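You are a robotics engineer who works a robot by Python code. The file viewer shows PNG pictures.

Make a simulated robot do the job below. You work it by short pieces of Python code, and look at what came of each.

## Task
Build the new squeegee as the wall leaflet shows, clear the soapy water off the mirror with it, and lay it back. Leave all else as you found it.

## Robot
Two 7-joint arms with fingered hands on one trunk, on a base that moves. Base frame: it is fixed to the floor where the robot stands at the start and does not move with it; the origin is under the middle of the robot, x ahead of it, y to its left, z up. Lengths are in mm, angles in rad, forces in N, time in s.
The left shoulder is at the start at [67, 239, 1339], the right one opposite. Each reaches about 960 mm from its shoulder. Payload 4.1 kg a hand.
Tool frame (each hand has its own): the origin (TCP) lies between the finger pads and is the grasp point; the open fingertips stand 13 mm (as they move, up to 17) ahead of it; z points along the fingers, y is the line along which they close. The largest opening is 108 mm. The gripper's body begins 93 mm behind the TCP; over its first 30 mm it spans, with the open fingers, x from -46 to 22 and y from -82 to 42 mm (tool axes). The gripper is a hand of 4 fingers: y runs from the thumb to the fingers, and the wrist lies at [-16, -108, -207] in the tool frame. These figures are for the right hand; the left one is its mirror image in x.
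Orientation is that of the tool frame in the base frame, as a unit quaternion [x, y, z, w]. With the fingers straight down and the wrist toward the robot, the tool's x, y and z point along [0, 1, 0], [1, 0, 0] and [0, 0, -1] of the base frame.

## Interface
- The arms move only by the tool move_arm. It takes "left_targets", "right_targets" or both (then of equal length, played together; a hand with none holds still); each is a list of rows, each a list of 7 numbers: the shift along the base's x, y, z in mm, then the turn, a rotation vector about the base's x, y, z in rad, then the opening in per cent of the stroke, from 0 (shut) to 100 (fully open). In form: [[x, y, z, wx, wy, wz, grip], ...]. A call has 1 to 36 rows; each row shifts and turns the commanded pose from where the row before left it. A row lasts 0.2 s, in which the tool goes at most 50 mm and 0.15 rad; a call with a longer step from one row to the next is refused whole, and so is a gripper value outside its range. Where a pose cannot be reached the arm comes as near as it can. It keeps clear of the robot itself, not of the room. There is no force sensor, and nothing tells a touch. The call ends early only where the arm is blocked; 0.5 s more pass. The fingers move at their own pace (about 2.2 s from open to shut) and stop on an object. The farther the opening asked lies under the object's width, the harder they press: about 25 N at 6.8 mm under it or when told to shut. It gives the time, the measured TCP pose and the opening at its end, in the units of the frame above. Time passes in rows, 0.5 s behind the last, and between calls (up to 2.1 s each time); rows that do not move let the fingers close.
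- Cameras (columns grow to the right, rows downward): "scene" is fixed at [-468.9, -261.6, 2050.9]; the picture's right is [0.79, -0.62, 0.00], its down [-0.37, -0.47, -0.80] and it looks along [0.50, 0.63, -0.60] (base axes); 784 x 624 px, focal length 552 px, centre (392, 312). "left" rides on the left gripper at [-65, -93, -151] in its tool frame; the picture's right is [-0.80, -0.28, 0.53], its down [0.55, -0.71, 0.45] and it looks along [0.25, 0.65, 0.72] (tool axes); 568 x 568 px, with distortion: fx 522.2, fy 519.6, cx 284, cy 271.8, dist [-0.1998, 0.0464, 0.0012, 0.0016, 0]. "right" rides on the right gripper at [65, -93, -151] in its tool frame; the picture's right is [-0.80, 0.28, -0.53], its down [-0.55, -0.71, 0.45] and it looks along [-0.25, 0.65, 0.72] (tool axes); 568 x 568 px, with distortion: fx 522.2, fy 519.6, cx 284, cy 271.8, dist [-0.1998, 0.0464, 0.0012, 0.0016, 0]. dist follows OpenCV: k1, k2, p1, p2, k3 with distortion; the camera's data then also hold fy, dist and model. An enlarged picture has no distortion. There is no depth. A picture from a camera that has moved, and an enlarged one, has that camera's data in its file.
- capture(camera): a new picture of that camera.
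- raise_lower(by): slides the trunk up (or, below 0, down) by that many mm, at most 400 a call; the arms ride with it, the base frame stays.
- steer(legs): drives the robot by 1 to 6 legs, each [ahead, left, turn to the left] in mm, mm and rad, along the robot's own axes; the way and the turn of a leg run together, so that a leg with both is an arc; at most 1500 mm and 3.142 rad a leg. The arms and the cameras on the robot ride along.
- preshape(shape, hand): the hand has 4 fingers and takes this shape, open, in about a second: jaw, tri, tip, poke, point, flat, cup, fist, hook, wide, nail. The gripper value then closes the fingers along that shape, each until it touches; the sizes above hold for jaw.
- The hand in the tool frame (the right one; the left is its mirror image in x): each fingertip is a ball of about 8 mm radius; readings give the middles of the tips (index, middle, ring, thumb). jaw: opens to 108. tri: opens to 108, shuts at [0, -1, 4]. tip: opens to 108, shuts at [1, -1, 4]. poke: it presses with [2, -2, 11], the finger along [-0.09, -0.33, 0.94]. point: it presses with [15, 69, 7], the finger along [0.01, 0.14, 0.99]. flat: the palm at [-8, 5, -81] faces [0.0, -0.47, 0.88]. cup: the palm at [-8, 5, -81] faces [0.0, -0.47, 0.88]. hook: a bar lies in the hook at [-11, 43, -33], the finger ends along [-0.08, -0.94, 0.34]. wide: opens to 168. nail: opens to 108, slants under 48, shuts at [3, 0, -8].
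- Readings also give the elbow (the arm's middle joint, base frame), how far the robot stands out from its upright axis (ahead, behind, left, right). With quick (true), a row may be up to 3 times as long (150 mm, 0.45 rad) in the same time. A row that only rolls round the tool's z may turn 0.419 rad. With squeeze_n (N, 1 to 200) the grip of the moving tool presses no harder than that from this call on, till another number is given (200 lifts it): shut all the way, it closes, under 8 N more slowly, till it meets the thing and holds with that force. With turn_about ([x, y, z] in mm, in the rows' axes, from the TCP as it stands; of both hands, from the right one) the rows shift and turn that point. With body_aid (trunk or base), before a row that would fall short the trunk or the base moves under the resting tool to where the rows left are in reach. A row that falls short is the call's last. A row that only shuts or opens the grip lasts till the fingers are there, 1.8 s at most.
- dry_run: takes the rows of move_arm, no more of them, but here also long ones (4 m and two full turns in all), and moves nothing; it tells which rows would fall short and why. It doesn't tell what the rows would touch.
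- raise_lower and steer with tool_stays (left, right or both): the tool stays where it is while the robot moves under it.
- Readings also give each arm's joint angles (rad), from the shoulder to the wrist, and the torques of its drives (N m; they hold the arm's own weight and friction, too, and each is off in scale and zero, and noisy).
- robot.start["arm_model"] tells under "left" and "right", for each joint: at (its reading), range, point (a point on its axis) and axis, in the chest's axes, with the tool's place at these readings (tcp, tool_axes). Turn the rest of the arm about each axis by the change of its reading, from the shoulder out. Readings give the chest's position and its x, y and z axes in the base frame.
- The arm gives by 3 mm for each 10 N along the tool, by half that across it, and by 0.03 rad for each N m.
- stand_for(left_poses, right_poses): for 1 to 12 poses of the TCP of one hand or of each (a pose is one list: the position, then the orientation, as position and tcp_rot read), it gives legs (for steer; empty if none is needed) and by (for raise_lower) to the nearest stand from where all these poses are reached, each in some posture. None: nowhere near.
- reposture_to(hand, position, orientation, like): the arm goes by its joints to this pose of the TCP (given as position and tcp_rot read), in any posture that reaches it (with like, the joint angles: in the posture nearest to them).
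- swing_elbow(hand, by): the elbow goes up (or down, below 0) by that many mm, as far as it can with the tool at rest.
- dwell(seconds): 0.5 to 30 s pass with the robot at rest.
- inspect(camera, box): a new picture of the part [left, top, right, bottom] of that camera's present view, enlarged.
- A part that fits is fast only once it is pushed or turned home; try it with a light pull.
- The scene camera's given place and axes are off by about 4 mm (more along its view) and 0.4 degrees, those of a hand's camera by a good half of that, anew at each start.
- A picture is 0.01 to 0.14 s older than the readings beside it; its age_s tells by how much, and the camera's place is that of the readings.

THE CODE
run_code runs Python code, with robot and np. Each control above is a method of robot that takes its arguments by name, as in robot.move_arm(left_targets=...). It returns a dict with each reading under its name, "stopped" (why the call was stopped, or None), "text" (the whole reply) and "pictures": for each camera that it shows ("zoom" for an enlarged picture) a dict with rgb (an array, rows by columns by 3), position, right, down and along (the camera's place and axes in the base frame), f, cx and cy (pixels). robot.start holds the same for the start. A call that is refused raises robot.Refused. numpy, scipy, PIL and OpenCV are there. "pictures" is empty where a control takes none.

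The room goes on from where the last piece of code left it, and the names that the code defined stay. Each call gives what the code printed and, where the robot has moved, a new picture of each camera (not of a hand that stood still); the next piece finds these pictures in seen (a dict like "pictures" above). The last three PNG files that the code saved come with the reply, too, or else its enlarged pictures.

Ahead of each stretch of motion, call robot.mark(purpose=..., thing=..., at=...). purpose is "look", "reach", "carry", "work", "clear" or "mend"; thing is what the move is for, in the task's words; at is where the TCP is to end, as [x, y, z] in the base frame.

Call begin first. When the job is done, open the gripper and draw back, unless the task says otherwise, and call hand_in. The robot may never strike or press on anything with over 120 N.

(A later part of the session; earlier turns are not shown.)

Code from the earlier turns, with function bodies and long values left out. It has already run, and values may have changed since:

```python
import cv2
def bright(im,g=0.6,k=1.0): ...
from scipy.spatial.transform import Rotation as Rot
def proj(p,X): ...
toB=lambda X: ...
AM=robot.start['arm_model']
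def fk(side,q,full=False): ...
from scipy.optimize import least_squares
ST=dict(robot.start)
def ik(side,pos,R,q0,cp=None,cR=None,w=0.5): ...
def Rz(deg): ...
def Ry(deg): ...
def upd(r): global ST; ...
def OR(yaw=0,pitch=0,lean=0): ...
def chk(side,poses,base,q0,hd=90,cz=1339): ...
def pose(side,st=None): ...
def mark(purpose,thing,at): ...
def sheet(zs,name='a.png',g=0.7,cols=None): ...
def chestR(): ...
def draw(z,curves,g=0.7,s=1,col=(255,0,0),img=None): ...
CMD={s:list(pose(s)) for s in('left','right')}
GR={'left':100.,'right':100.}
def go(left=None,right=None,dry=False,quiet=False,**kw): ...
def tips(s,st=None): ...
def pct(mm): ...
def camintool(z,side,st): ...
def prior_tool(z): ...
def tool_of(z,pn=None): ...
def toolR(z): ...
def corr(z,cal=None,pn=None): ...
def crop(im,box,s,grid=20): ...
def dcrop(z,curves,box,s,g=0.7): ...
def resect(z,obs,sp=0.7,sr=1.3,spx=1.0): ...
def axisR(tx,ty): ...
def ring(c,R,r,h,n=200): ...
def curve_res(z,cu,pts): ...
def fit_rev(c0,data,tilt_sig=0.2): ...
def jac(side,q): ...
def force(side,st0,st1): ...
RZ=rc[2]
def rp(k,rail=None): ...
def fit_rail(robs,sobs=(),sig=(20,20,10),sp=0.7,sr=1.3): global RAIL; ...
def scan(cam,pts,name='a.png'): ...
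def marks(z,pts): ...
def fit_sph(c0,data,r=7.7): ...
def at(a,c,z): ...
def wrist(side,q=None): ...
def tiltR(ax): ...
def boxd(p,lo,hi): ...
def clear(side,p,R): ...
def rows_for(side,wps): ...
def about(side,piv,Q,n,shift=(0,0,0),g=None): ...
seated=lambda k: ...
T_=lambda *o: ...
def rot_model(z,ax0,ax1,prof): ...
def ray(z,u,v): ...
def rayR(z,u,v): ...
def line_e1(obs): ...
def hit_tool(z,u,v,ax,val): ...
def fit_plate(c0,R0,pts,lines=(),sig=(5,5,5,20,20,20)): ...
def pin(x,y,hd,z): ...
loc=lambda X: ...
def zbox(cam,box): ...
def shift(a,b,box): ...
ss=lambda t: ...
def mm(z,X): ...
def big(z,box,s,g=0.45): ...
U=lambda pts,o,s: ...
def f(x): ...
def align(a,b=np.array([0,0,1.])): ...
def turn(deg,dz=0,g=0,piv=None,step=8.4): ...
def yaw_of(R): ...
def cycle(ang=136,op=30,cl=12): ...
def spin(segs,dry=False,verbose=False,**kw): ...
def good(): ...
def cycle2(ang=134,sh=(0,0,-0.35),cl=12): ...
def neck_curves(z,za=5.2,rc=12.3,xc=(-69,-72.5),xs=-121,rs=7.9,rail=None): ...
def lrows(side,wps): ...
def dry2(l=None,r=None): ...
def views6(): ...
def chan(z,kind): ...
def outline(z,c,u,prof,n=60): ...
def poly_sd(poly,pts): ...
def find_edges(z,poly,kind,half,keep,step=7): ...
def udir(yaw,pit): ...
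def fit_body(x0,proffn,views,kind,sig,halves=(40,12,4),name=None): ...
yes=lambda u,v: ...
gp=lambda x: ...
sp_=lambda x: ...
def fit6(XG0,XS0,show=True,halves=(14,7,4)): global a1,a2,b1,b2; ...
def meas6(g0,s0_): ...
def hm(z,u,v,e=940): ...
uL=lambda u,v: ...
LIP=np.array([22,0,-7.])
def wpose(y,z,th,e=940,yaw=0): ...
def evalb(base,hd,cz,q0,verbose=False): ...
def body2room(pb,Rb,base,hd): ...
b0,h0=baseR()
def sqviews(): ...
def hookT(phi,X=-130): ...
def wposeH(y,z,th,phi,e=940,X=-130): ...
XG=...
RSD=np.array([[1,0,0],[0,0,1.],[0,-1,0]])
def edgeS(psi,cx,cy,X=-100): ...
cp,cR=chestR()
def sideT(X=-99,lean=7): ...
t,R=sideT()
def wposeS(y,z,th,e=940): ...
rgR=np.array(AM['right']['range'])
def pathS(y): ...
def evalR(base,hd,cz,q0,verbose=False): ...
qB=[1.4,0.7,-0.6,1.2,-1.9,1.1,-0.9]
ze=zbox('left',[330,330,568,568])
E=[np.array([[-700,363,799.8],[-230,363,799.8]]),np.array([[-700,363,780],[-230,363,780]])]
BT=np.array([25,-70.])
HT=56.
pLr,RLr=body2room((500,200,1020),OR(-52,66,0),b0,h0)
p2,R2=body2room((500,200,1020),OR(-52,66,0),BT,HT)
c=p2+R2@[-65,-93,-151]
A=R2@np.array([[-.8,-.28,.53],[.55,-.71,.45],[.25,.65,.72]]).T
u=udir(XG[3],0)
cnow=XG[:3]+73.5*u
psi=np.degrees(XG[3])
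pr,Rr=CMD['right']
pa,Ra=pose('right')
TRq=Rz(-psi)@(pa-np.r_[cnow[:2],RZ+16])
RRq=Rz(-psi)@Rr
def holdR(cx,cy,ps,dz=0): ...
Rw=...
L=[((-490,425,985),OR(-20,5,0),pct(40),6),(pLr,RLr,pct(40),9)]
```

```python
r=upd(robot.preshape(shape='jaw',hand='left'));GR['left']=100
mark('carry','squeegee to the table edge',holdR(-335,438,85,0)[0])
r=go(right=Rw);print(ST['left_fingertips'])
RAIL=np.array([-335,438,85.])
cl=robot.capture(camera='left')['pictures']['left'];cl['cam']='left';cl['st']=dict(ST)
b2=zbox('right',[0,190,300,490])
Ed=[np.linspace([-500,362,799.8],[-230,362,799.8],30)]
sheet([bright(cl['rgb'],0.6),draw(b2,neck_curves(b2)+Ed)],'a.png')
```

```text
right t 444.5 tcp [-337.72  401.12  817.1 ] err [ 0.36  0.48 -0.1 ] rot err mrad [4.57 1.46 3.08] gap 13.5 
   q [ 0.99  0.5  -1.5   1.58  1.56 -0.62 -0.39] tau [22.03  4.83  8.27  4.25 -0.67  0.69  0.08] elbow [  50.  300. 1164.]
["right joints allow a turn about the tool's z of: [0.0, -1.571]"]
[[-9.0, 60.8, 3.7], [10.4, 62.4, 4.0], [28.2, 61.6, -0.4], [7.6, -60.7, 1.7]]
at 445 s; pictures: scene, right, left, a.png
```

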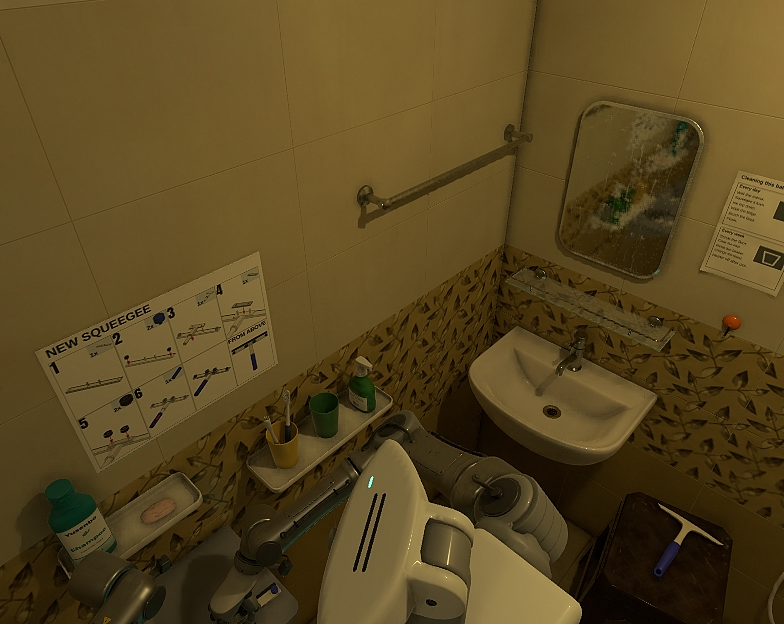

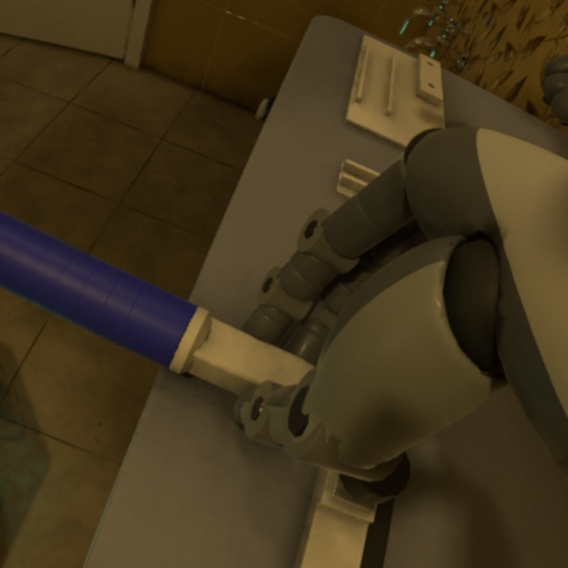

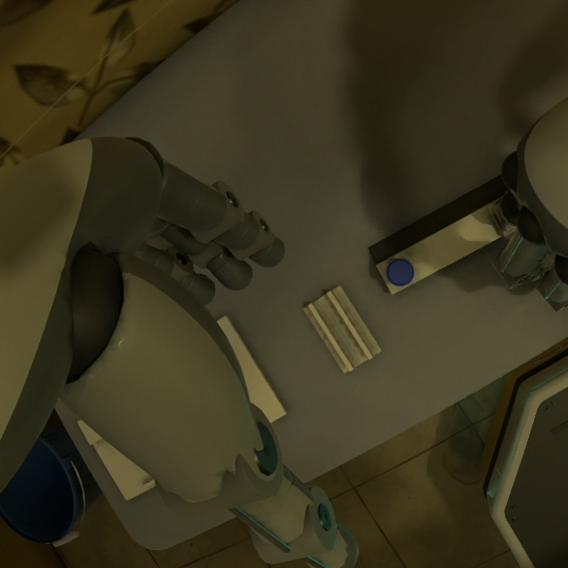

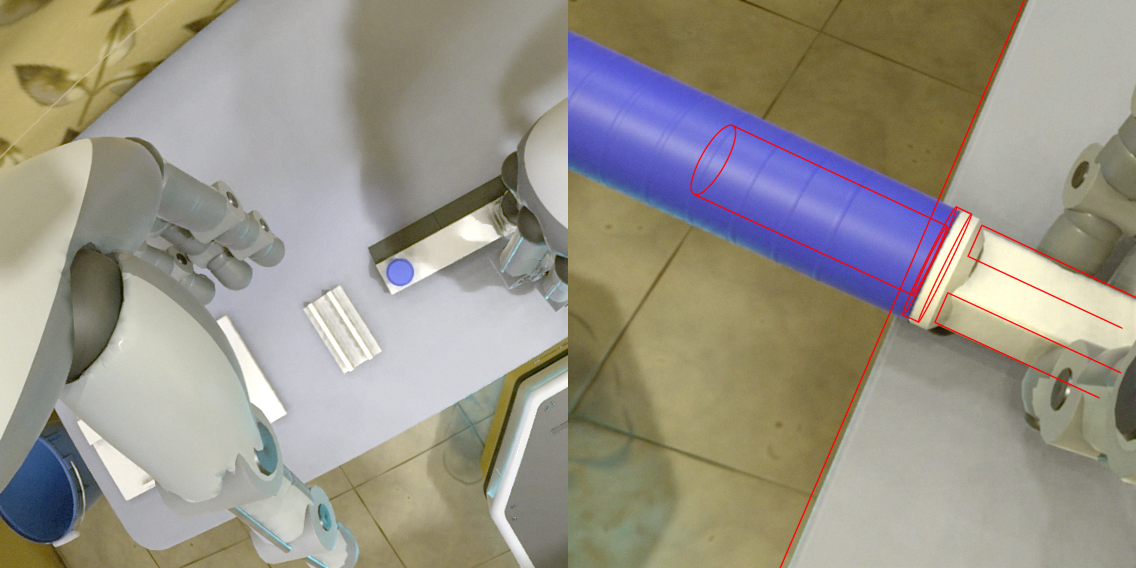

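```python
RAIL=np.array([-334.5,439.3,85.])
def edgeS(X=-99,back=0,dz=0):
    t,R=sideT(X);R=Rz(RAIL[2])@R;return rp(t)-R[:,2]*back+[0,0,dz],R
pE,RE=edgeS();print(pE,RE.round(2))
pr,Rr=CMD['right'];cp,cR=chestR()
pup=pr+[25,-25,75]
qa,e=ik('right',pup,Rr,ST['right_joint angles'],cp=cp,cR=cR,w=1);print(qa,e)
ppre=edgeS(back=75,dz=5)[0]
for like in([0.44,0.59,-1.19,1.38,-1.3,0.56,-1.48],[0.3,0.55,-0.9,1.4,-1.5,0.7,-1.4]):
    qb,e=ik('right',ppre,RE,like,cp=cp,cR=cR,w=1);print(qb,e)
    for f in np.linspace(0,1,11):
        T,A=fk('right',qa+(qb-qa)*f);P=cp+cR@T;A=cR@A
        pts=np.array([P+A@v for v in([9,61,12],[-28,61,8],[-7,-61,10],[65,-93,-151],[-16,-108,-207])])
        print(round(f,1),P.round(),'z',A[:,2].round(2),'tips',pts[:3].round().tolist(),'cam',pts[3].round())
```

```text
[-340.19  340.05  812.65] [[ 0.21  0.   -0.98]
 [ 0.98  0.    0.21]
 [ 0.   -1.    0.  ]]
[ 1.04  0.66 -1.48  1.85  1.47 -0.66 -0.18] 0.004019886007437147
[ 0.32  0.75 -1.17  1.56 -1.35  0.37 -1.36] 0.0034065267223309147
0.0 [-313.  376.  892.] z [-0.05 -0.24 -0.97] tips [[-375.0, 369.0, 885.0], [-372.0, 406.0, 880.0], [-252.0, 375.0, 879.0]] cam [-217.  341. 1051.]
0.1 [-310.  434.  883.] z [-0.11  0.08 -0.99] tips [[-372.0, 425.0, 877.0], [-371.0, 461.0, 884.0], [-250.0, 442.0, 867.0]] cam [-200.  358. 1017.]
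0.2 [-303.  482.  886.] z [-0.16  0.37 -0.91] tips [[-364.0, 470.0, 879.0], [-366.0, 502.0, 897.0], [-245.0, 500.0, 872.0]] cam [-181.  378.  987.]
0.3 [-294.  516.  898.] z [-0.21  0.62 -0.75] tips [[-354.0, 500.0, 886.0], [-359.0, 525.0, 913.0], [-239.0, 543.0, 892.0]] cam [-162.  398.  964.]
0.4 [-287.  533.  913.] z [-0.27  0.8  -0.54] tips [[-344.0, 516.0, 894.0], [-353.0, 530.0, 927.0], [-235.0, 567.0, 920.0]] cam [-142.  416.  948.]
0.5 [-282.  532.  927.] z [-0.36  0.88 -0.3 ] tips [[-335.0, 515.0, 898.0], [-348.0, 517.0, 933.0], [-236.0, 569.0, 948.0]] cam [-124.  429.  939.]
0.6 [-281.  515.  934.] z [-0.47  0.88 -0.09] tips [[-328.0, 500.0, 895.0], [-344.0, 490.0, 927.0], [-244.0, 550.0, 969.0]] cam [-110.  435.  936.]
0.7 [-283.  482.  928.] z [-0.61  0.79  0.07] tips [[-322.0, 471.0, 880.0], [-339.0, 451.0, 906.0], [-256.0, 511.0, 976.0]] cam [-101.  431.  935.]
0.8 [-284.  437.  906.] z [-0.76  0.63  0.14] tips [[-314.0, 433.0, 851.0], [-329.0, 404.0, 869.0], [-270.0, 457.0, 964.0]] cam [-98. 416. 933.]
0.9 [-280.  384.  869.] z [-0.89  0.43  0.12] tips [[-300.0, 387.0, 810.0], [-311.0, 352.0, 818.0], [-280.0, 392.0, 931.0]] cam [-100.  392.  926.]
1.0 [-267.  324.  818.] z [-0.98  0.21  0.  ] tips [[-277.0, 336.0, 757.0], [-280.0, 299.0, 757.0], [-278.0, 320.0, 879.0]] cam [-106.  357.  911.]
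[ 0.16  0.65 -0.89  1.55 -1.57  0.59 -1.32] 0.002381426706282082
0.0 [-313.  376.  892.] z [-0.05 -0.24 -0.97] tips [[-375.0, 369.0, 885.0], [-372.0, 406.0, 880.0], [-252.0, 375.0, 879.0]] cam [-217.  341. 1051.]
0.1 [-321.  439.  892.] z [-0.16  0.1  -0.98] tips [[-384.0, 431.0, 889.0], [-383.0, 468.0, 896.0], [-263.0, 447.0, 873.0]] cam [-207.  360. 1019.]
0.2 [-322.  491.  906.] z [-0.23  0.41 -0.88] tips [[-384.0, 480.0, 904.0], [-384.0, 512.0, 923.0], [-265.0, 510.0, 888.0]] cam [-194.  383.  993.]
0.3 [-317.  527.  930.] z [-0.29  0.67 -0.68] tips [[-378.0, 513.0, 924.0], [-380.0, 536.0, 953.0], [-262.0, 555.0, 919.0]] cam [-179.  405.  973.]
0.4 [-309.  543.  955.] z [-0.34  0.84 -0.43] tips [[-368.0, 526.0, 943.0], [-372.0, 538.0, 978.0], [-257.0, 577.0, 956.0]] cam [-161.  425.  960.]
0.5 [-302.  538.  975.] z [-0.4   0.9  -0.17] tips [[-359.0, 522.0, 953.0], [-366.0, 521.0, 990.0], [-254.0, 574.0, 991.0]] cam [-143.  438.  954.]
0.6 [-298.  516.  982.] z [-0.5   0.87  0.06] tips [[-350.0, 502.0, 949.0], [-360.0, 489.0, 983.0], [-256.0, 549.0, 1015.0]] cam [-127.  442.  952.]
0.7 [-297.  479.  971.] z [-0.62  0.75  0.21] tips [[-341.0, 470.0, 928.0], [-354.0, 447.0, 954.0], [-265.0, 505.0, 1018.0]] cam [-114.  435.  951.]
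0.8 [-295.  433.  939.] z [-0.77  0.59  0.25] tips [[-330.0, 430.0, 887.0], [-343.0, 400.0, 904.0], [-276.0, 450.0, 996.0]] cam [-107.  418.  947.]
0.9 [-287.  381.  887.] z [-0.9   0.4   0.18] tips [[-310.0, 385.0, 828.0], [-320.0, 350.0, 836.0], [-284.0, 387.0, 948.0]] cam [-105.  392.  934.]
1.0 [-267.  324.  818.] z [-0.98  0.21  0.  ] tips [[-277.0, 336.0, 757.0], [-280.0, 299.0, 757.0], [-278.0, 320.0, 879.0]] cam [-106.  357.  911.]
at 445 s; pictures: none, as the robot has not moved
```

```python
w=Rot.from_matrix(RE@Rr.T).as_rotvec();ang=np.linalg.norm(w);ax=w/ang;print(ax,np.degrees(ang),Rr@[0,.6,.8])
pmid=np.array([-272,335,895.])
def rollpath(sgn,n=22):
    a=ang if sgn>0 else ang-2*np.pi;out=[]
    for i in range(1,n+1):
        f=i/n;P=pup+(pmid-pup)*min(1,f/0.5) if f<0.72 else pmid+(ppre-pmid)*(f-0.72)/0.28
        out.append((P,Rot.from_rotvec(ax*a*f).as_matrix()@Rr))
    return out
for sgn in(1,-1):
    q=qa.copy();print(sgn)
    for i,(P,R) in enumerate(rollpath(sgn)):
        q,e=ik('right',P,R,q,cp=cp,cR=cR,w=1)
        if i%3==0: print('  ',i,q.round(2),round(e,1),np.array([P+R@v for v in([9,61,12],[-28,61,8],[-7,-61,10])]).round().tolist())
qA=[1.1,1.3,-0.3,1.4,1.2,-1.1,2.4]
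for b,hd in[((25,-70),56),((50,-30),45),((70,0),35),((100,30),25)]: print(b,hd,evalR(b,hd,1339,qA))
evalR((50,-30),45,1339,qA,True)
```

```text
[-0.72  0.02 -0.69] 175.29460673677306 [-0.64 -0.14 -0.75]
1
   0 [ 1.02  0.67 -1.46  1.84  1.52 -0.66 -0.11] 0.0 [[-372.0, 371.0, 886.0], [-365.0, 406.0, 877.0], [-249.0, 364.0, 879.0]]
   3 [ 0.96  0.71 -1.41  1.81  1.67 -0.64  0.1 ] 0.0 [[-359.0, 375.0, 885.0], [-343.0, 404.0, 866.0], [-243.0, 333.0, 885.0]]
   6 [ 0.9   0.76 -1.4   1.82  1.77 -0.59  0.36] 0.0 [[-341.0, 378.0, 880.0], [-319.0, 394.0, 854.0], [-243.0, 306.0, 896.0]]
   9 [ 0.86  0.82 -1.42  1.85  1.84 -0.48  0.65] 0.0 [[-321.0, 375.0, 871.0], [-296.0, 376.0, 843.0], [-245.0, 287.0, 911.0]]
   12 [ 0.86  0.87 -1.52  1.9   1.86 -0.32  1.02] 0.0 [[-306.0, 374.0, 860.0], [-284.0, 360.0, 833.0], [-256.0, 284.0, 927.0]]
   15 [ 1.03  0.87 -1.81  1.96  1.99 -0.01  1.35] 0.0 [[-295.0, 370.0, 847.0], [-279.0, 343.0, 826.0], [-270.0, 293.0, 939.0]]
   18 [ 1.02  0.81 -1.91  1.93  2.24  0.15  1.49] 0.0 [[-284.0, 355.0, 800.0], [-277.0, 320.0, 789.0], [-277.0, 304.0, 912.0]]
   21 [ 0.98  0.75 -1.93  1.89  2.47  0.25  1.65] 0.0 [[-277.0, 336.0, 757.0], [-280.0, 299.0, 757.0], [-278.0, 320.0, 879.0]]
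-1
   0 [ 1.05  0.67 -1.5   1.9   1.38 -0.66 -0.23] 0.0 [[-370.0, 360.0, 884.0], [-371.0, 397.0, 883.0], [-249.0, 379.0, 879.0]]
   3 [ 1.04  0.71 -1.58  2.04  1.08 -0.66 -0.38] 0.0 [[-353.0, 335.0, 878.0], [-365.0, 368.0, 888.0], [-243.0, 389.0, 886.0]]
   6 [ 1.01  0.75 -1.66  2.15  0.76 -0.68 -0.57] 0.0 [[-332.0, 315.0, 869.0], [-353.0, 338.0, 888.0], [-243.0, 393.0, 899.0]]
   9 [ 0.96  0.8  -1.75  2.21  0.45 -0.67 -0.8 ] 0.0 [[-310.0, 301.0, 857.0], [-336.0, 311.0, 882.0], [-247.0, 390.0, 915.0]]
   12 [ 0.92  0.84 -1.83  2.2   0.16 -0.6  -1.05] 0.0 [[-295.0, 303.0, 846.0], [-322.0, 296.0, 871.0], [-258.0, 383.0, 932.0]]
   15 [ 0.88  0.87 -1.88  2.11 -0.12 -0.46 -1.29] 0.0 [[-286.0, 314.0, 835.0], [-309.0, 292.0, 856.0], [-272.0, 371.0, 943.0]]
   18 [ 0.72  0.86 -1.8   1.89 -0.43 -0.22 -1.53] 0.0 [[-279.0, 324.0, 793.0], [-293.0, 292.0, 805.0], [-278.0, 347.0, 914.0]]
   21 [ 0.52  0.81 -1.56  1.63 -0.67  0.08 -1.88] 0.0 [[-277.0, 336.0, 757.0], [-280.0, 299.0, 757.0], [-278.0, 320.0, 879.0]]
(25, -70) 56 [0.04, 0.0, 1.49, 0.84]
(50, -30) 45 [0.05, 0.0, 1.51, 0.87]
(70, 0) 35 [0.08, 0.0, 1.49, 0.89]
(100, 30) 25 [0.09, 0.0, 1.49, 0.9]
[ 1.3   0.93 -0.48  1.51  0.89 -1.16  2.72] 0.28 [ 658.  -71. 1364.] [ 742.  163. 1600.]
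[ 1.07  0.92 -0.47  1.65  0.77 -1.07  2.82] 0.19 [ 656.  -99. 1289.] [ 741.  163. 1493.]
[ 0.87  0.87 -0.47  1.7   0.66 -0.97  2.87] 0.13 [ 641. -119. 1222.] [ 739.  163. 1389.]
[ 0.74  0.8  -0.47  1.7   0.64 -0.91  2.92] 0.08 [ 620. -129. 1171.] [ 738.  163. 1304.]
[ 0.66  0.75 -0.47  1.65  0.75 -0.87  2.95] 0.05 [ 602. -133. 1140.] [ 744.  163. 1235.]
[ 1.11  1.14 -0.3   1.73  1.03 -1.21  2.71] 0.29 [ 662. -170. 1349.] [ 742.   51. 1600.]
[ 0.84  1.11 -0.26  1.87  0.92 -1.09  2.78] 0.22 [ 651. -201. 1277.] [ 741.   51. 1493.]
[ 0.63  1.03 -0.25  1.92  0.79 -0.99  2.81] 0.19 [ 629. -220. 1211.] [ 739.   51. 1389.]
[ 0.49  0.95 -0.26  1.92  0.77 -0.92  2.85] 0.16 [ 604. -230. 1162.] [ 738.   51. 1304.]
[ 0.42  0.89 -0.28  1.87  0.87 -0.9   2.87] 0.13 [ 584. -234. 1131.] [ 744.   51. 1235.]
at 445 s; pictures: none, as the robot has not moved
```

```python
Rw=[(pr,Rr,pct(36),1),(pr+[3,-2,30],Rr,pct(36),2),(pup,Rr,pct(36),2)]+[(P,R,pct(36) if i<10 else 100,1) for i,(P,R) in enumerate(rollpath(-1,24))]
o=go(right=Rw,dry=True)
if 'every row' in o['text']:
    mark('reach','squeegee',ppre)
    r=go(right=Rw)
    if not r['stopped']:
        r=upd(robot.preshape(shape='jaw',hand='right'));GR['right']=100
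        cr=robot.capture(camera='right')['pictures']['right'];sheet([cr],'a.png',g=0.6)
```

```text
29 rows; every row is in reach
right fingertips at the last pose, as now bent (base frame): [[-316.0, 291.0, 804.0], [-316.0, 273.0, 804.0], [-243.0, 251.0, 822.0], [-315.0, 282.0, 832.0]]
right t 451.9 tcp [-265.45  325.21  816.5 ] err [ 1.39  0.75 -1.15] rot err mrad [-1.52 -2.77  0.07] gap 106.4 
   q [ 0.51  0.82 -1.54  1.64 -0.74  0.09 -1.81] tau [13.48  8.91  5.37  6.07 -0.2   0.17  0.02] elbow [ 192.  143. 1098.]
["right joints allow a turn about the tool's z of: [6.283, -0.873]"]
at 453 s; pictures: scene, right, a.png
```

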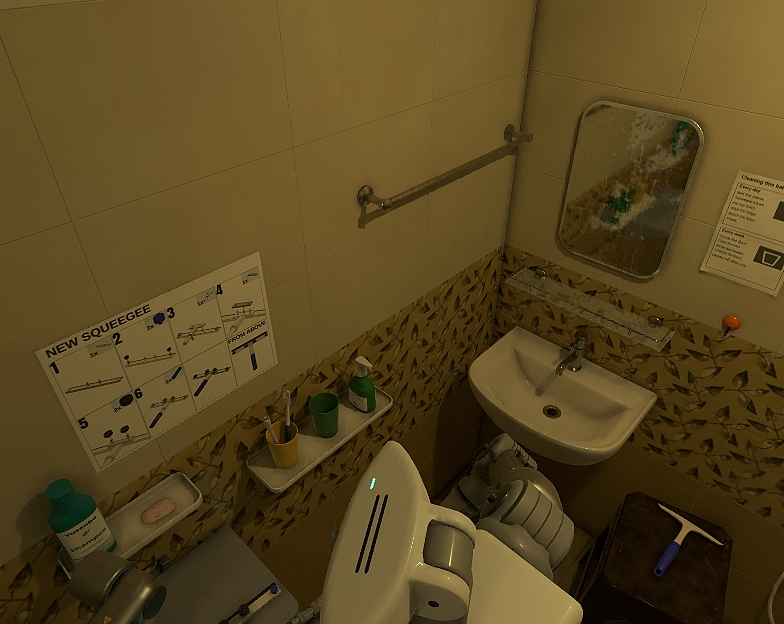

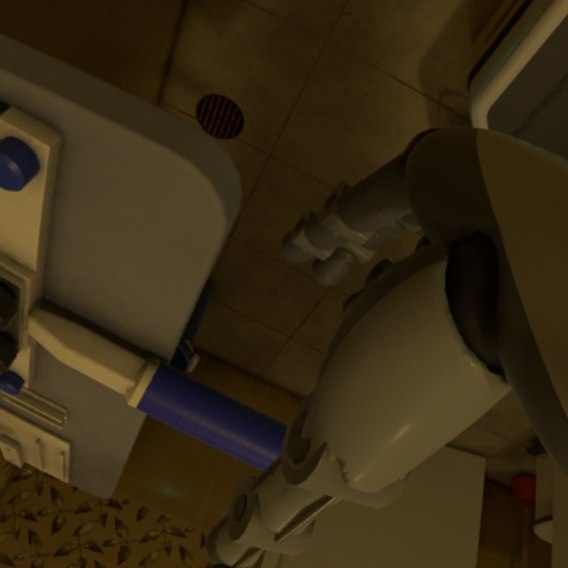

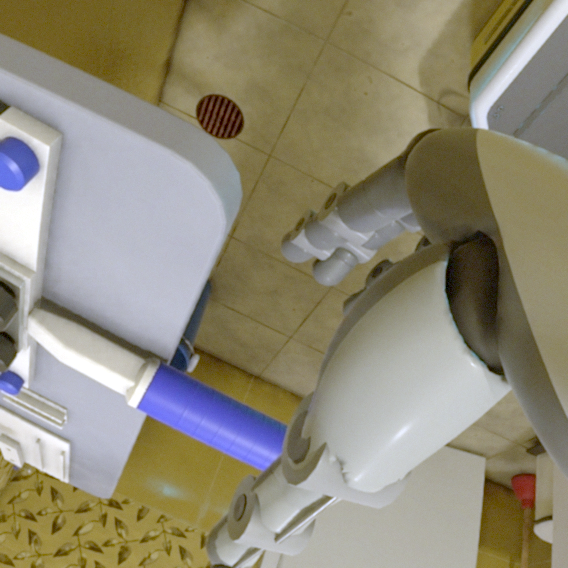

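```python
b2=zbox('right',[110,320,310,520]);b3=zbox('right',[0,90,260,350])
x0=np.r_[rp([-73.5,0,5]),np.radians(85),0,12.4]
XG=fit_body(x0,lambda x:[(0,x[5]),(-104,x[5])],[(b2,lambda u,v:u<410)],'blue',np.array([2,20,20,.03,.1,1e-3]),halves=(20,10,4),name='a.png');print(x0[:3])
Ed=[np.linspace([-500,362,799.8],[-230,362,799.8],30)]
sheet([draw(b3,Ed+[[rp(k)] for k in('rNB','rNF')]+[[t] for t in tips('right')])],'b.png')
print(toolR(b2)[0],CMD['right'][0],ST['right_fingertips'])
```

```text
c [-337.63  365.61  812.52] yaw,pitch deg [87.51 -0.73] [12.4] rms 0.52 [109]
[-340.91  366.08  812.65]
[-266.58  325.77  817.76] [-266.83  324.46  817.65] [[7.7, 61.2, 3.9], [-8.6, 61.8, 2.9], [-28.2, 54.0, 2.0], [-7.6, -61.3, 2.1]]
at 453 s; pictures: a.png, b.png
```

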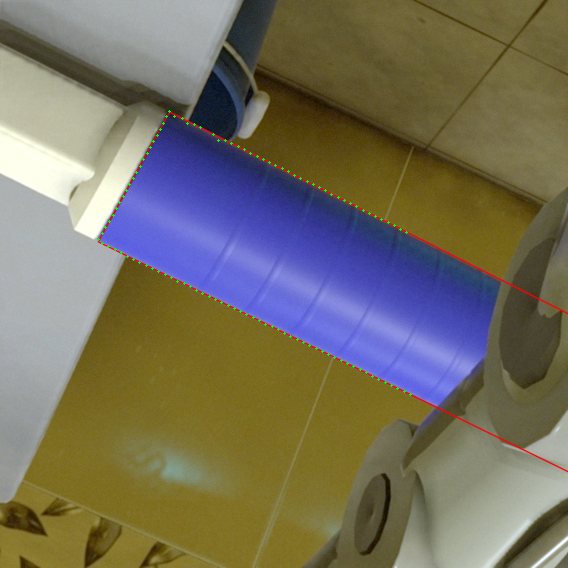

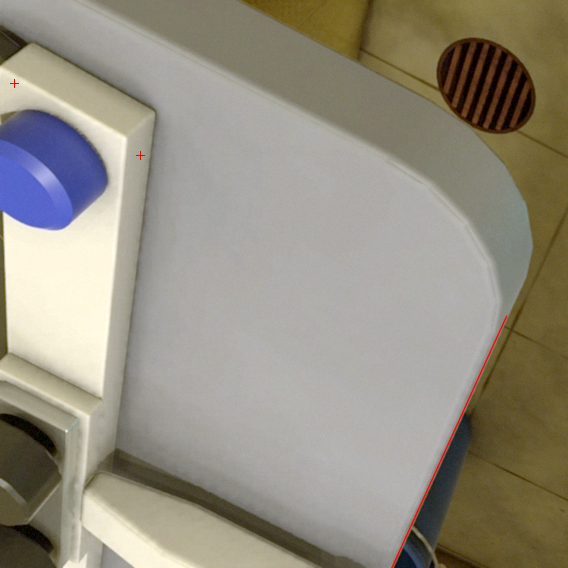

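```python
zl=zbox('left',[350,190,470,310])
fit_rail([(b3,'rNB',135,144),(b3,[-9.6,-109.7,-7.8],157,110),(b3,[10,-109.7,-7.8],35,42),(b3,'rNF',8,71),(b2,[-73.5,0,5],135,177)],sp=0.5,sr=1)
print(rp([-73.5,0,5]));sheet([marks(zl,['rFB','rFF','lipF','seamFo'])],'a.png')
pE,RE=edgeS(X=-98);print(pE)
T=pE+np.array([[9,25,4],[-10,25,4],[-28,25,0],[0,-25,2.5],[19,45,-37],[25,35,-90]])@RE.T;print(T.round(1))
```

```text
right [-0.    0.    0.08 -0.13  0.07 -0.  ]
RAIL [-332.83  438.67   85.99] res [-3.  -3.4  5.8  3.1  4.7  1.7 -3.1 -1.3 -0.   0. ]
[-337.97  365.35  812.65]
[-336.74  340.33  812.65]
[[-338.9  349.9  787.7]
 [-342.6  331.3  787.7]
 [-342.1  312.8  787.7]
 [-339.2  340.8  837.7]
 [-296.8  351.9  767.7]
 [-243.6  347.7  777.7]]
at 453 s; pictures: a.png
```

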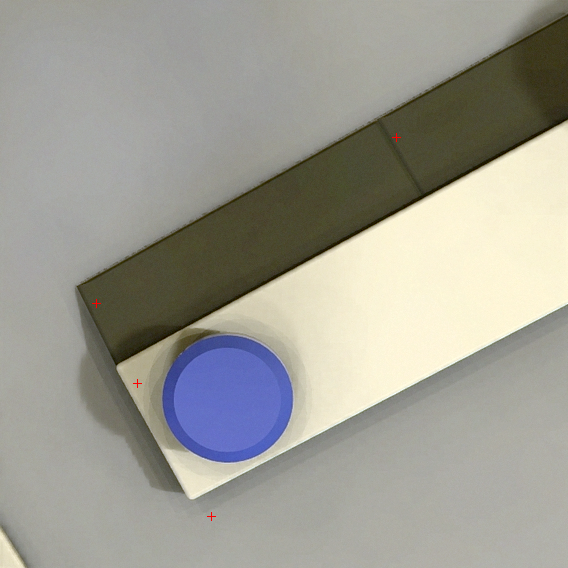

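```python
pE,RE=edgeS(X=-100,back=-0.7)
mark('reach','squeegee',pE)
r=go(right=[(pE-RE[:,2]*22,RE,pct(44),4),(pE,RE,pct(44),3)])
b2=zbox('right',[150,270,370,490])
x0=np.r_[rp([-73.5,0,5]),np.radians(86),0,12.4]
XG=fit_body(x0,lambda x:[(0,x[5]),(-104,x[5])],[(b2,lambda u,v:u<400)],'blue',np.array([2,20,20,.03,.05,1e-3]),halves=(20,10,4),name='a.png');print(x0[:3])
p,R=toolR(b2);print('grip front in tool',R.T@(XG[:3]-p),'dir',R.T@udir(*XG[3:5]),ST['right_fingertips'])
```

```text
right t 454.7 tcp [-338.94  337.51  812.9 ] err [-1.37 -0.97  0.25] rot err mrad [-2.79  1.49  0.76] gap 41.4 
   q [ 0.63  0.67 -1.65  1.56 -0.72  0.01 -1.72] tau [15.29  6.4   5.65  6.03 -0.31  0.06  0.02] elbow [ 135.  195. 1089.]
["right joints allow a turn about the tool's z of: [2.269, -2.967]"]
c [-340.31  363.68  812.38] yaw,pitch deg [91.02 -2.95] [12.4] rms 0.93 [91]
[-337.97  365.35  812.65]
grip front in tool [25.33  0.75  6.9 ] dir [0.98 0.05 0.21] [[7.8, 28.5, 4.1], [-10.7, 30.4, 3.9], [-26.8, 29.4, 0.7], [-2.2, -27.4, 2.3]]
at 455 s; pictures: scene, right, a.png
```

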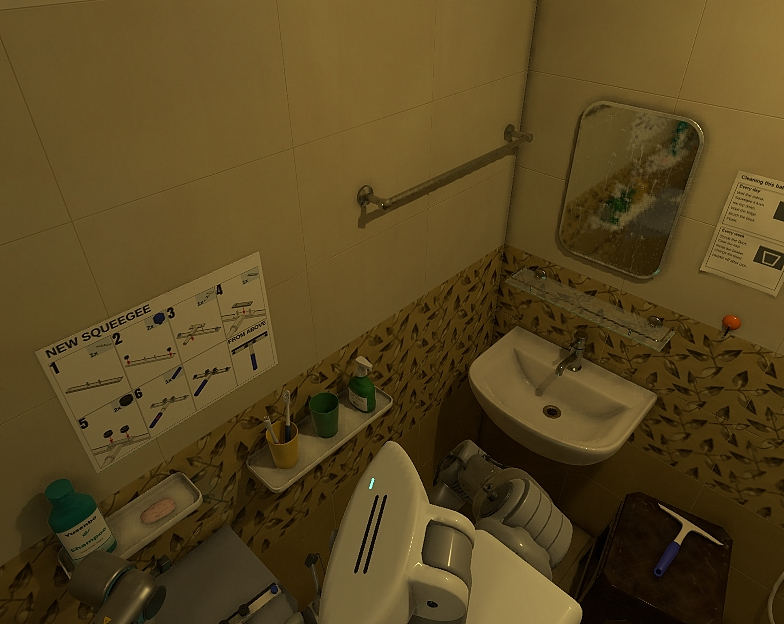

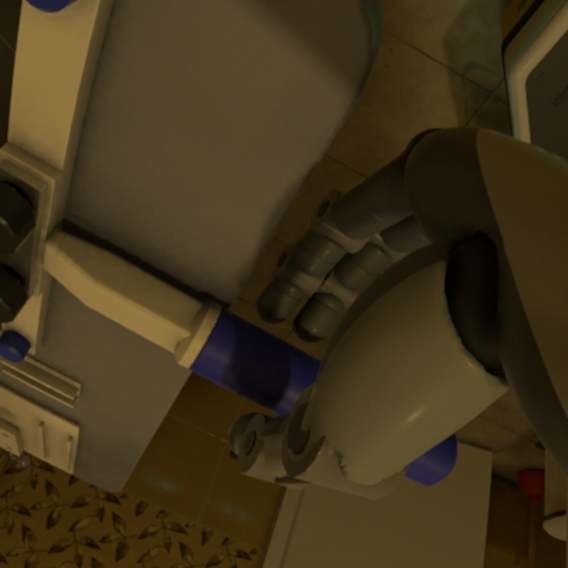

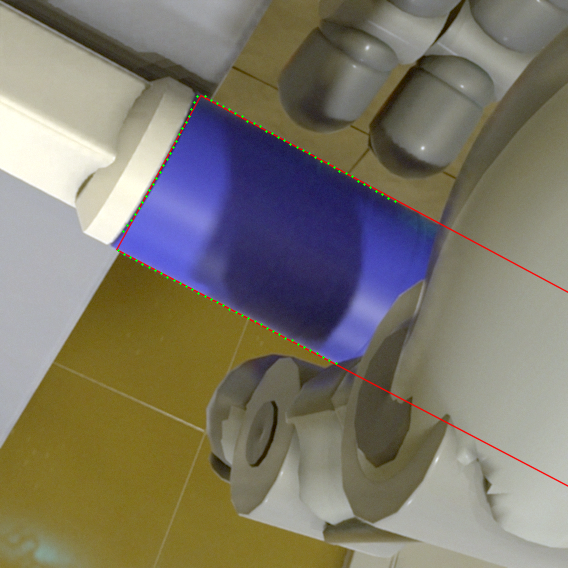

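```python
BXR=dict(head=[0,130,130,260],nut=[0,230,140,370],col=[150,280,260,390],rear=[385,410,485,510],plug=[0,0,130,130])
def rviews(): return {k:zbox('right',b) for k,b in BXR.items()}
r=go(right=[(pE,RE,pct(16),1),(pE,RE,pct(16),1)],squeeze_n=200)
W0=rviews();stA=dict(ST);print(ST['right_fingertips'])
mark('carry','squeegee to the mirror',pE+[0,0,25])
r=go(right=[(pE+[0,0,25],RE,None,4)])
W1=rviews();print(ST['right_fingertips'],force('right',stA,ST))
sheet([W0['head'],W0['nut'],W0['rear']],'a.png');sheet([W1['head'],W1['nut'],W1['rear']],'b.png')
```

```text
right t 457.2 tcp [-338.24  338.82  811.6 ] err [-0.67  0.34 -1.05] rot err mrad [-0.82  1.16  2.76] gap 20.8 
   q [ 0.63  0.66 -1.65  1.56 -0.72  0.02 -1.73] tau [14.45  5.64  5.84  5.73 -0.26  0.1   0.01] elbow [ 139.  190. 1088.]
["right joints allow a turn about the tool's z of: [2.269, -2.793]"]
[[9.2, 16.8, 4.1], [-10.1, 16.9, 3.9], [-27.1, 17.4, -0.4], [-1.2, -17.8, 2.3]]
right t 458.6 tcp [-337.44  338.7   836.2 ] err [ 0.12  0.22 -1.45] rot err mrad [ 0.48 -3.13  0.76] gap 20.8 
   q [ 0.71  0.7  -1.72  1.64 -0.71 -0.04 -1.67] tau [16.59  6.38  6.67  6.32 -0.57 -0.06 -0.16] elbow [ 146.  210. 1109.]
["right joints allow a turn about the tool's z of: [6.283, -3.491]"]
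[[9.3, 17.8, 4.4], [-10.1, 16.9, 3.9], [-27.5, 15.9, 0.6], [0.3, -18.7, 3.3]] [-2.95  0.72 -5.09]
at 459 s; pictures: scene, right, a.png, b.png
```

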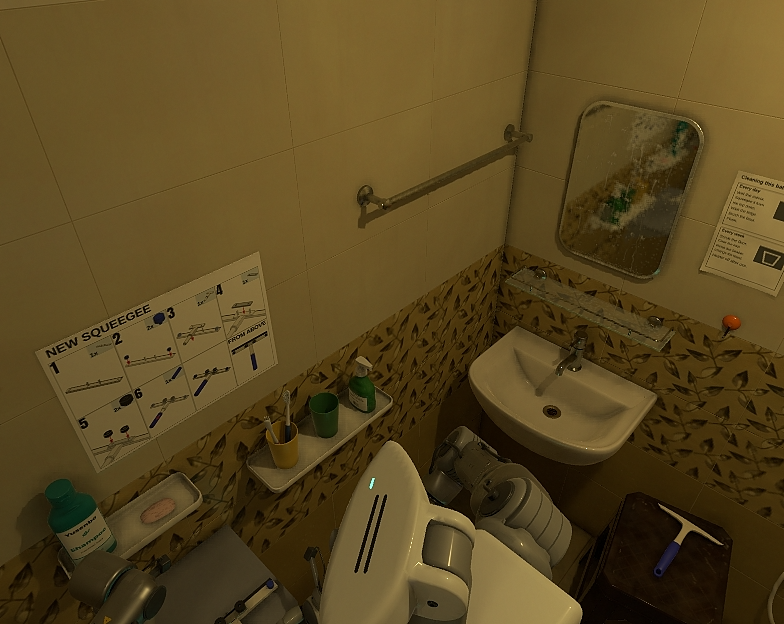

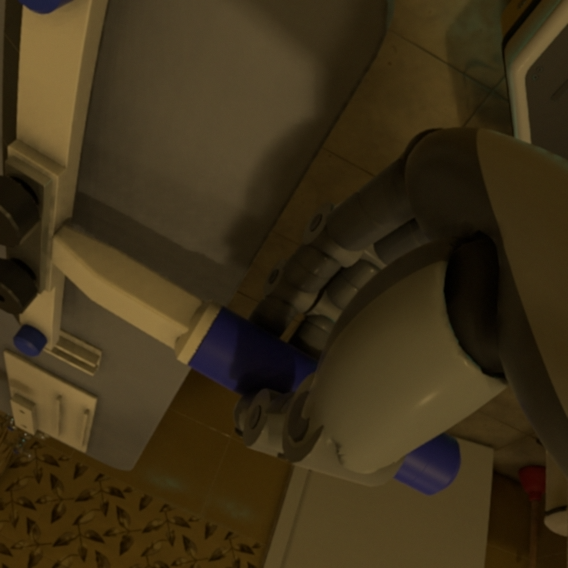

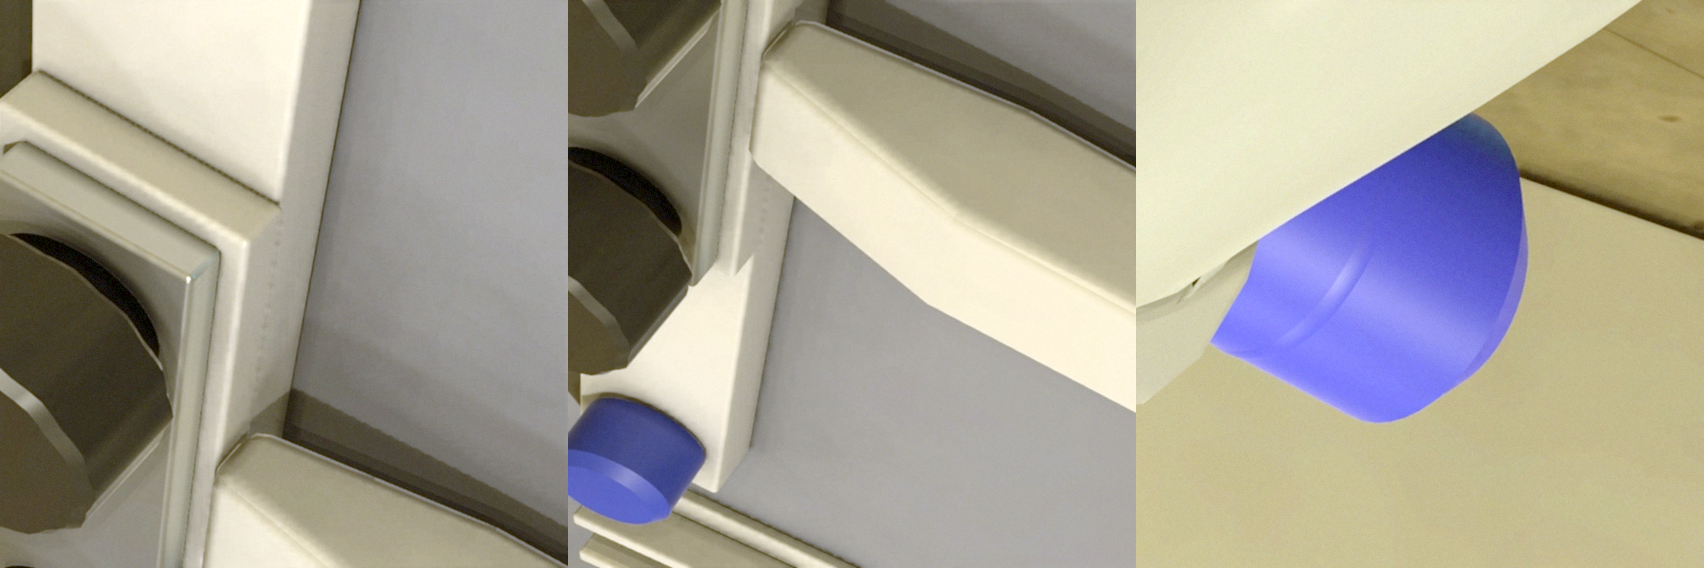

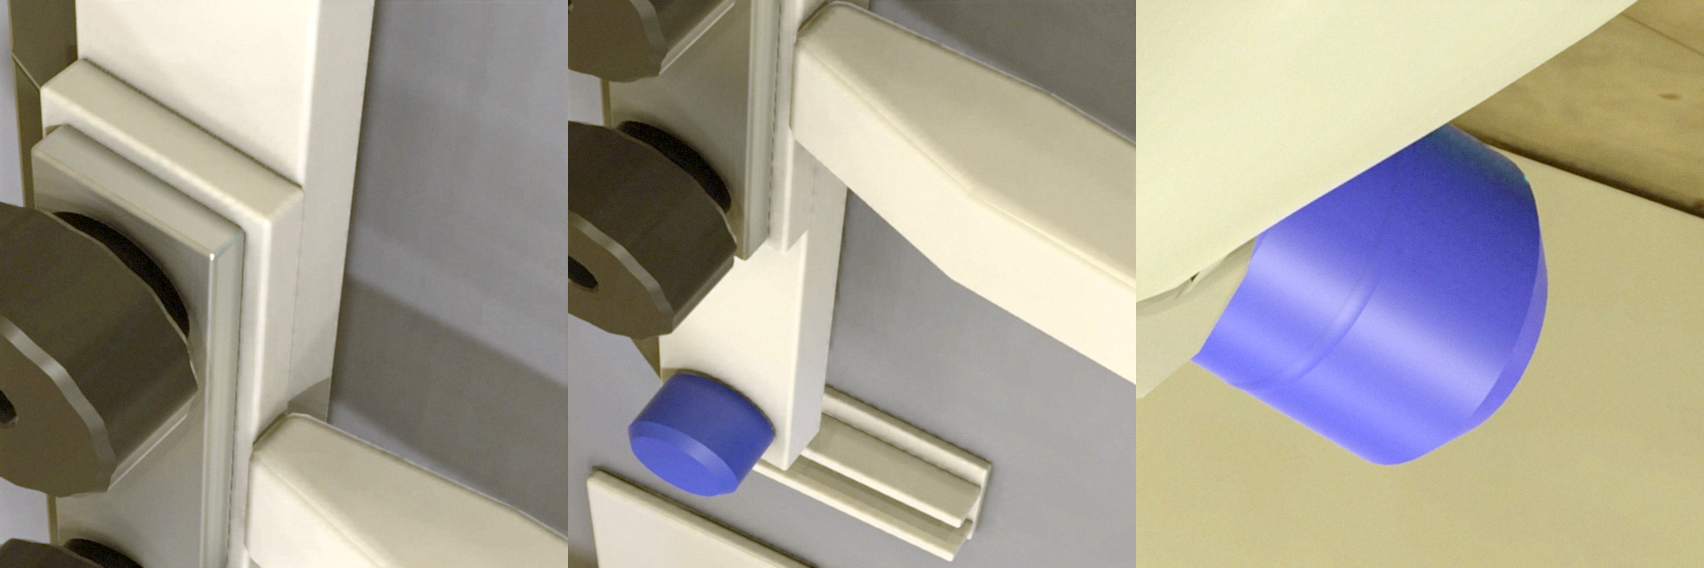

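```python
def sqT(x):
    """squeegee -> tool: origin and axes from 6 numbers about the nominal side grasp"""
    t,R=sideT(-100);Q=Rot.from_rotvec(np.radians(x[3:6])).as_matrix();piv=np.array([-100,0,5.])
    return R.T@(piv+x[:3]-Q@piv-t),R.T@Q
def sq2room(z,x):
    p,R=toolR(z);o,A=sqT(x);return p+R@o,R@A
def fit_pts(obs,x0=np.zeros(6)):
    def f(x): return np.r_[np.concatenate([proj(corr(z),toB((lambda o,A:o+A@np.array(P,float))(*sq2room(z,x))))-[u,v] for z,P,u,v in obs]),(x-x0)/10]
    s=least_squares(f,x0,loss='soft_l1');print(s.x.round(2),s.fun[:-6].round(1));return s.x
def ob(W,pp): 
    P=[('head',(-10,-37,5)),('head',(-10,-37,0)),('head',(10,-37,0)),('nut',(-9.7,109.7,0)),('nut',(-9.7,109.7,-7.8)),('nut',(-10,37,0)),('nut',(0,99,8))]
    return [(W[k],X,*uv) for (k,X),uv in zip(P,pp)]
x0=fit_pts(ob(W0,[(245,241),(280,204),(40,71),(149,491),(184,445),(182,256),(47,491)]))
x1=fit_pts(ob(W1,[(262,221),(303,187),(83,58),(219,469),(252,425),(238,231),(114,464)]))
PAR=dict(rg=12.4,xf=-73.5,xr=-178,ch=3.0,cr=3.0,rp=7.5,hp=8,cp=1.2,za=5.0)
def bodies(z,x,P=None):
    P=P or PAR;o,A=sq2room(z,x)
    def out(c,u,prof):
        u=np.array(u,float);a=np.cross(u,[0,1,0.]);b=np.cross(u,a);t=np.linspace(0,2*np.pi,120)[:,None]
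        X=np.vstack([np.array(c)+s*u+r*(np.cos(t)*a+np.sin(t)*b) for s,r in prof])@A.T+o;uv=proj(corr(z),toB(X))
        from scipy.spatial import ConvexHull
        return uv[ConvexHull(uv).vertices]
    pl=[(0,P['rp']),(P['hp']-P['cp'],P['rp']),(P['hp'],P['rp']-P['cp'])]
    return dict(grip=lambda:out((0,0,P['za']),(1,0,0),[(P['xf'],P['rg']),(P['xr'],P['rg']),(P['xr']-P['ch'],P['rg']-P['cr'])]),far=lambda:out((0,99,0),(0,0,1),pl),near=lambda:out((0,-99,0),(0,0,1),pl))
USE=[('col','grip',lambda u,v:u+0.0*v<430 and v<520),('rear','grip',lambda u,v:v>330-0.62*u+18 and u>95),('nut','far',yes),('plug','near',yes)]
def showsq(W,x,E=None,name='a.png'):
    ims=[]
    for i,(k,b,_) in enumerate(USE):
        im=bright(W[k]['rgb'],0.7).copy();cv2.polylines(im,[np.round(np.clip(bodies(W[k],x)[b](),-5000,5000)*16).astype(np.int32)],True,(255,0,0),1,cv2.LINE_AA,4)
        if E is not None:
            for q in E[i]: cv2.circle(im,tuple(np.round(q).astype(int).tolist()),1,(0,255,0),-1)
        ims.append(cv2.resize(im,None,fx=.75,fy=.75,interpolation=cv2.INTER_AREA))
    sheet(ims,name)
showsq(W0,x0,name='a.png');showsq(W1,x1,name='b.png')
```

```text
[ 3.13  5.25 -3.91  0.48 -0.48  0.22] [ -0.5   0.4   0.9   0.2  -0.7  -0.2  -0.5   1.   -2.8   2.6   7.2 -15.8   1.4 -14.3]
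[ 3.25  5.01 -3.52 -0.81  3.72  2.72] [  1.2   0.5  -0.9   0.6  -0.6  -0.7  -1.6   1.   -0.7   3.8   2.2 -11.3   5.8 -14.6]
at 459 s; pictures: a.png, b.png
```

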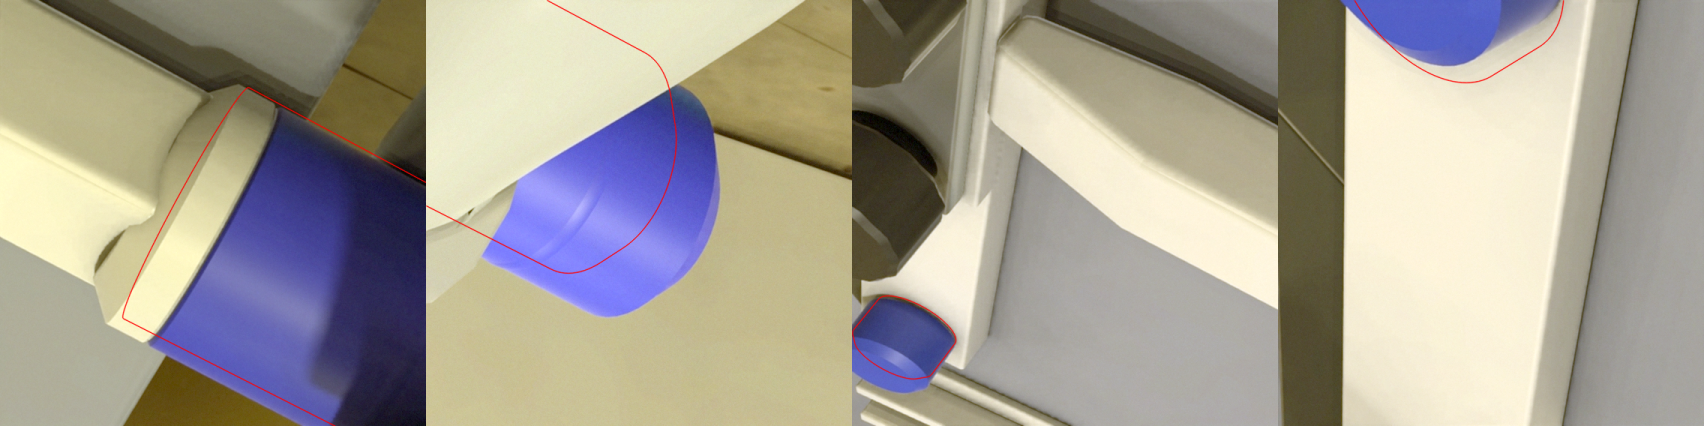

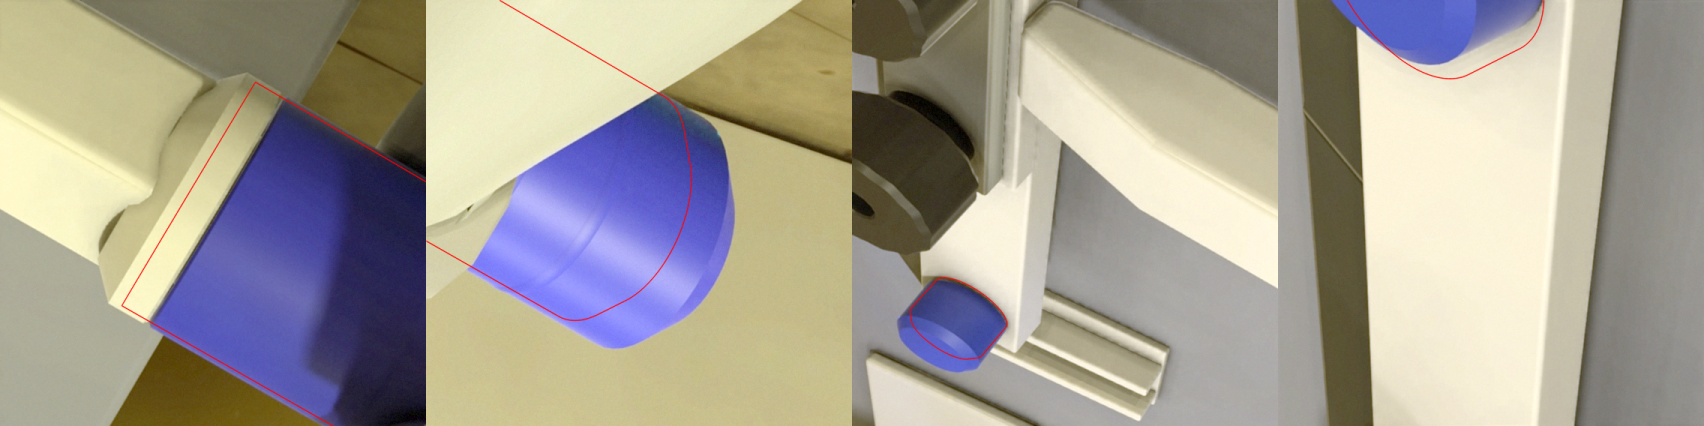

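```python
PAR.update(hp=10,xr=-179)
def edges_sq(W,x,half,P=None): return [find_edges(W[k],bodies(W[k],x,P)[b](),'blue',half,keep,step=9) for k,b,keep in USE]
def res_sq(W,x,E,P=None): return np.concatenate([poly_sd(bodies(W[k],x,P)[b](),e) for (k,b,_),e in zip(USE,E) if len(e)])
def fit_sq(W,x,halves=(40,16,6,4),name='a.png',verbose=True):
    x0=np.array(x,float);x=x0.copy()
    for h in halves:
        E=edges_sq(W,x,h);s=least_squares(lambda y:np.r_[res_sq(W,y,E),(y-x0)/8],x,loss='soft_l1',f_scale=0.8);x=s.x
    if verbose: print('in hand',x.round(2),'rms',np.sqrt((s.fun[:-6]**2).mean()).round(2),[len(e) for e in E])
    if name: showsq(W,x,E,name)
    return x
xa=fit_sq(W0,np.array([0,0,0,0,0,0.]),name=None);xb=fit_sq(W1,np.array([0,0,0,-1,4,2.5]),name=None)
names=['xf','xr','ch','cr','rp','hp','cp','za'];sg=np.array([1.5,5,1,1,.5,1,.5,.7]);p0=np.array([PAR[n] for n in names])
PT0=[(245,241),(280,204),(40,71),(149,491),(184,445)];PT1=[(262,221),(303,187),(83,58),(219,469),(252,425)]
y=np.r_[xa,xb,p0,37]
for h in(14,6,4):
    Pd=lambda y:{**PAR,**dict(zip(names,y[12:20]))}
    E0=edges_sq(W0,y[:6],h,Pd(y));E1=edges_sq(W1,y[6:12],h,Pd(y))
    def f(y):
        L_=y[20];F=[('head',(-10,-L_,5)),('head',(-10,-L_,0)),('head',(10,-L_,0)),('nut',(-9.7,109.7,0)),('nut',(-9.7,109.7,-7.8))];o=[]
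        for W,x,PT in((W0,y[:6],PT0),(W1,y[6:12],PT1)):
            for (k,X),uv in zip(F,PT):
                c,A=sq2room(W[k],x);o.append(proj(corr(W[k]),toB(c+A@np.array(X)))-uv)
        return np.r_[np.concatenate(o),res_sq(W0,y[:6],E0,Pd(y))*.5,res_sq(W1,y[6:12],E1,Pd(y))*.5,(y[12:20]-p0)/sg,(y[20]-37)/2]
    s=least_squares(f,y,loss='soft_l1');y=s.x
print(y[:6].round(2),y[6:12].round(2),dict(zip(names,y[12:20].round(2))),y[20],s.fun[:20].round(1))
PAR=Pd(y);showsq(W0,y[:6],E0,'a.png');showsq(W1,y[6:12],E1,'b.png');XQ=y[6:12].copy();XQ0=y[:6].copy()
c,A=sq2room(W0['col'],XQ0);print('on table',c,Rot.from_matrix(A).as_euler('xyz',degrees=True))
```

```text
in hand [ 1.73  1.02 -0.18  0.23  0.07  0.14] rms 1.1 [14, 60, 32, 36]
in hand [ 1.9   1.11 -0.88 -1.03  3.63  2.55] rms 1.41 [19, 68, 39, 35]
[ 1.35  0.04  0.6  -0.06  0.   -0.07] [ 1.54  0.24 -0.13 -1.27  3.6   2.39] {'xf': np.float64(-74.59), 'xr': np.float64(-177.9), 'ch': np.float64(3.96), 'cr': np.float64(3.93), 'rp': np.float64(7.74), 'hp': np.float64(10.41), 'cp': np.float64(1.58), 'za': np.float64(4.68)} 36.47362541306864 [-2.1  2.1  1.4  0.2 -9.  -8.2 -1.5  5.5 -2.7  6.   1.   2.   0.2  0.3 -8.2 -6.8 -2.5  4.9 -0.9  6.6]
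on table [-334.31  440.47  807.61] [ 0.04  0.03 85.97]
at 459 s; pictures: a.png, b.png
```

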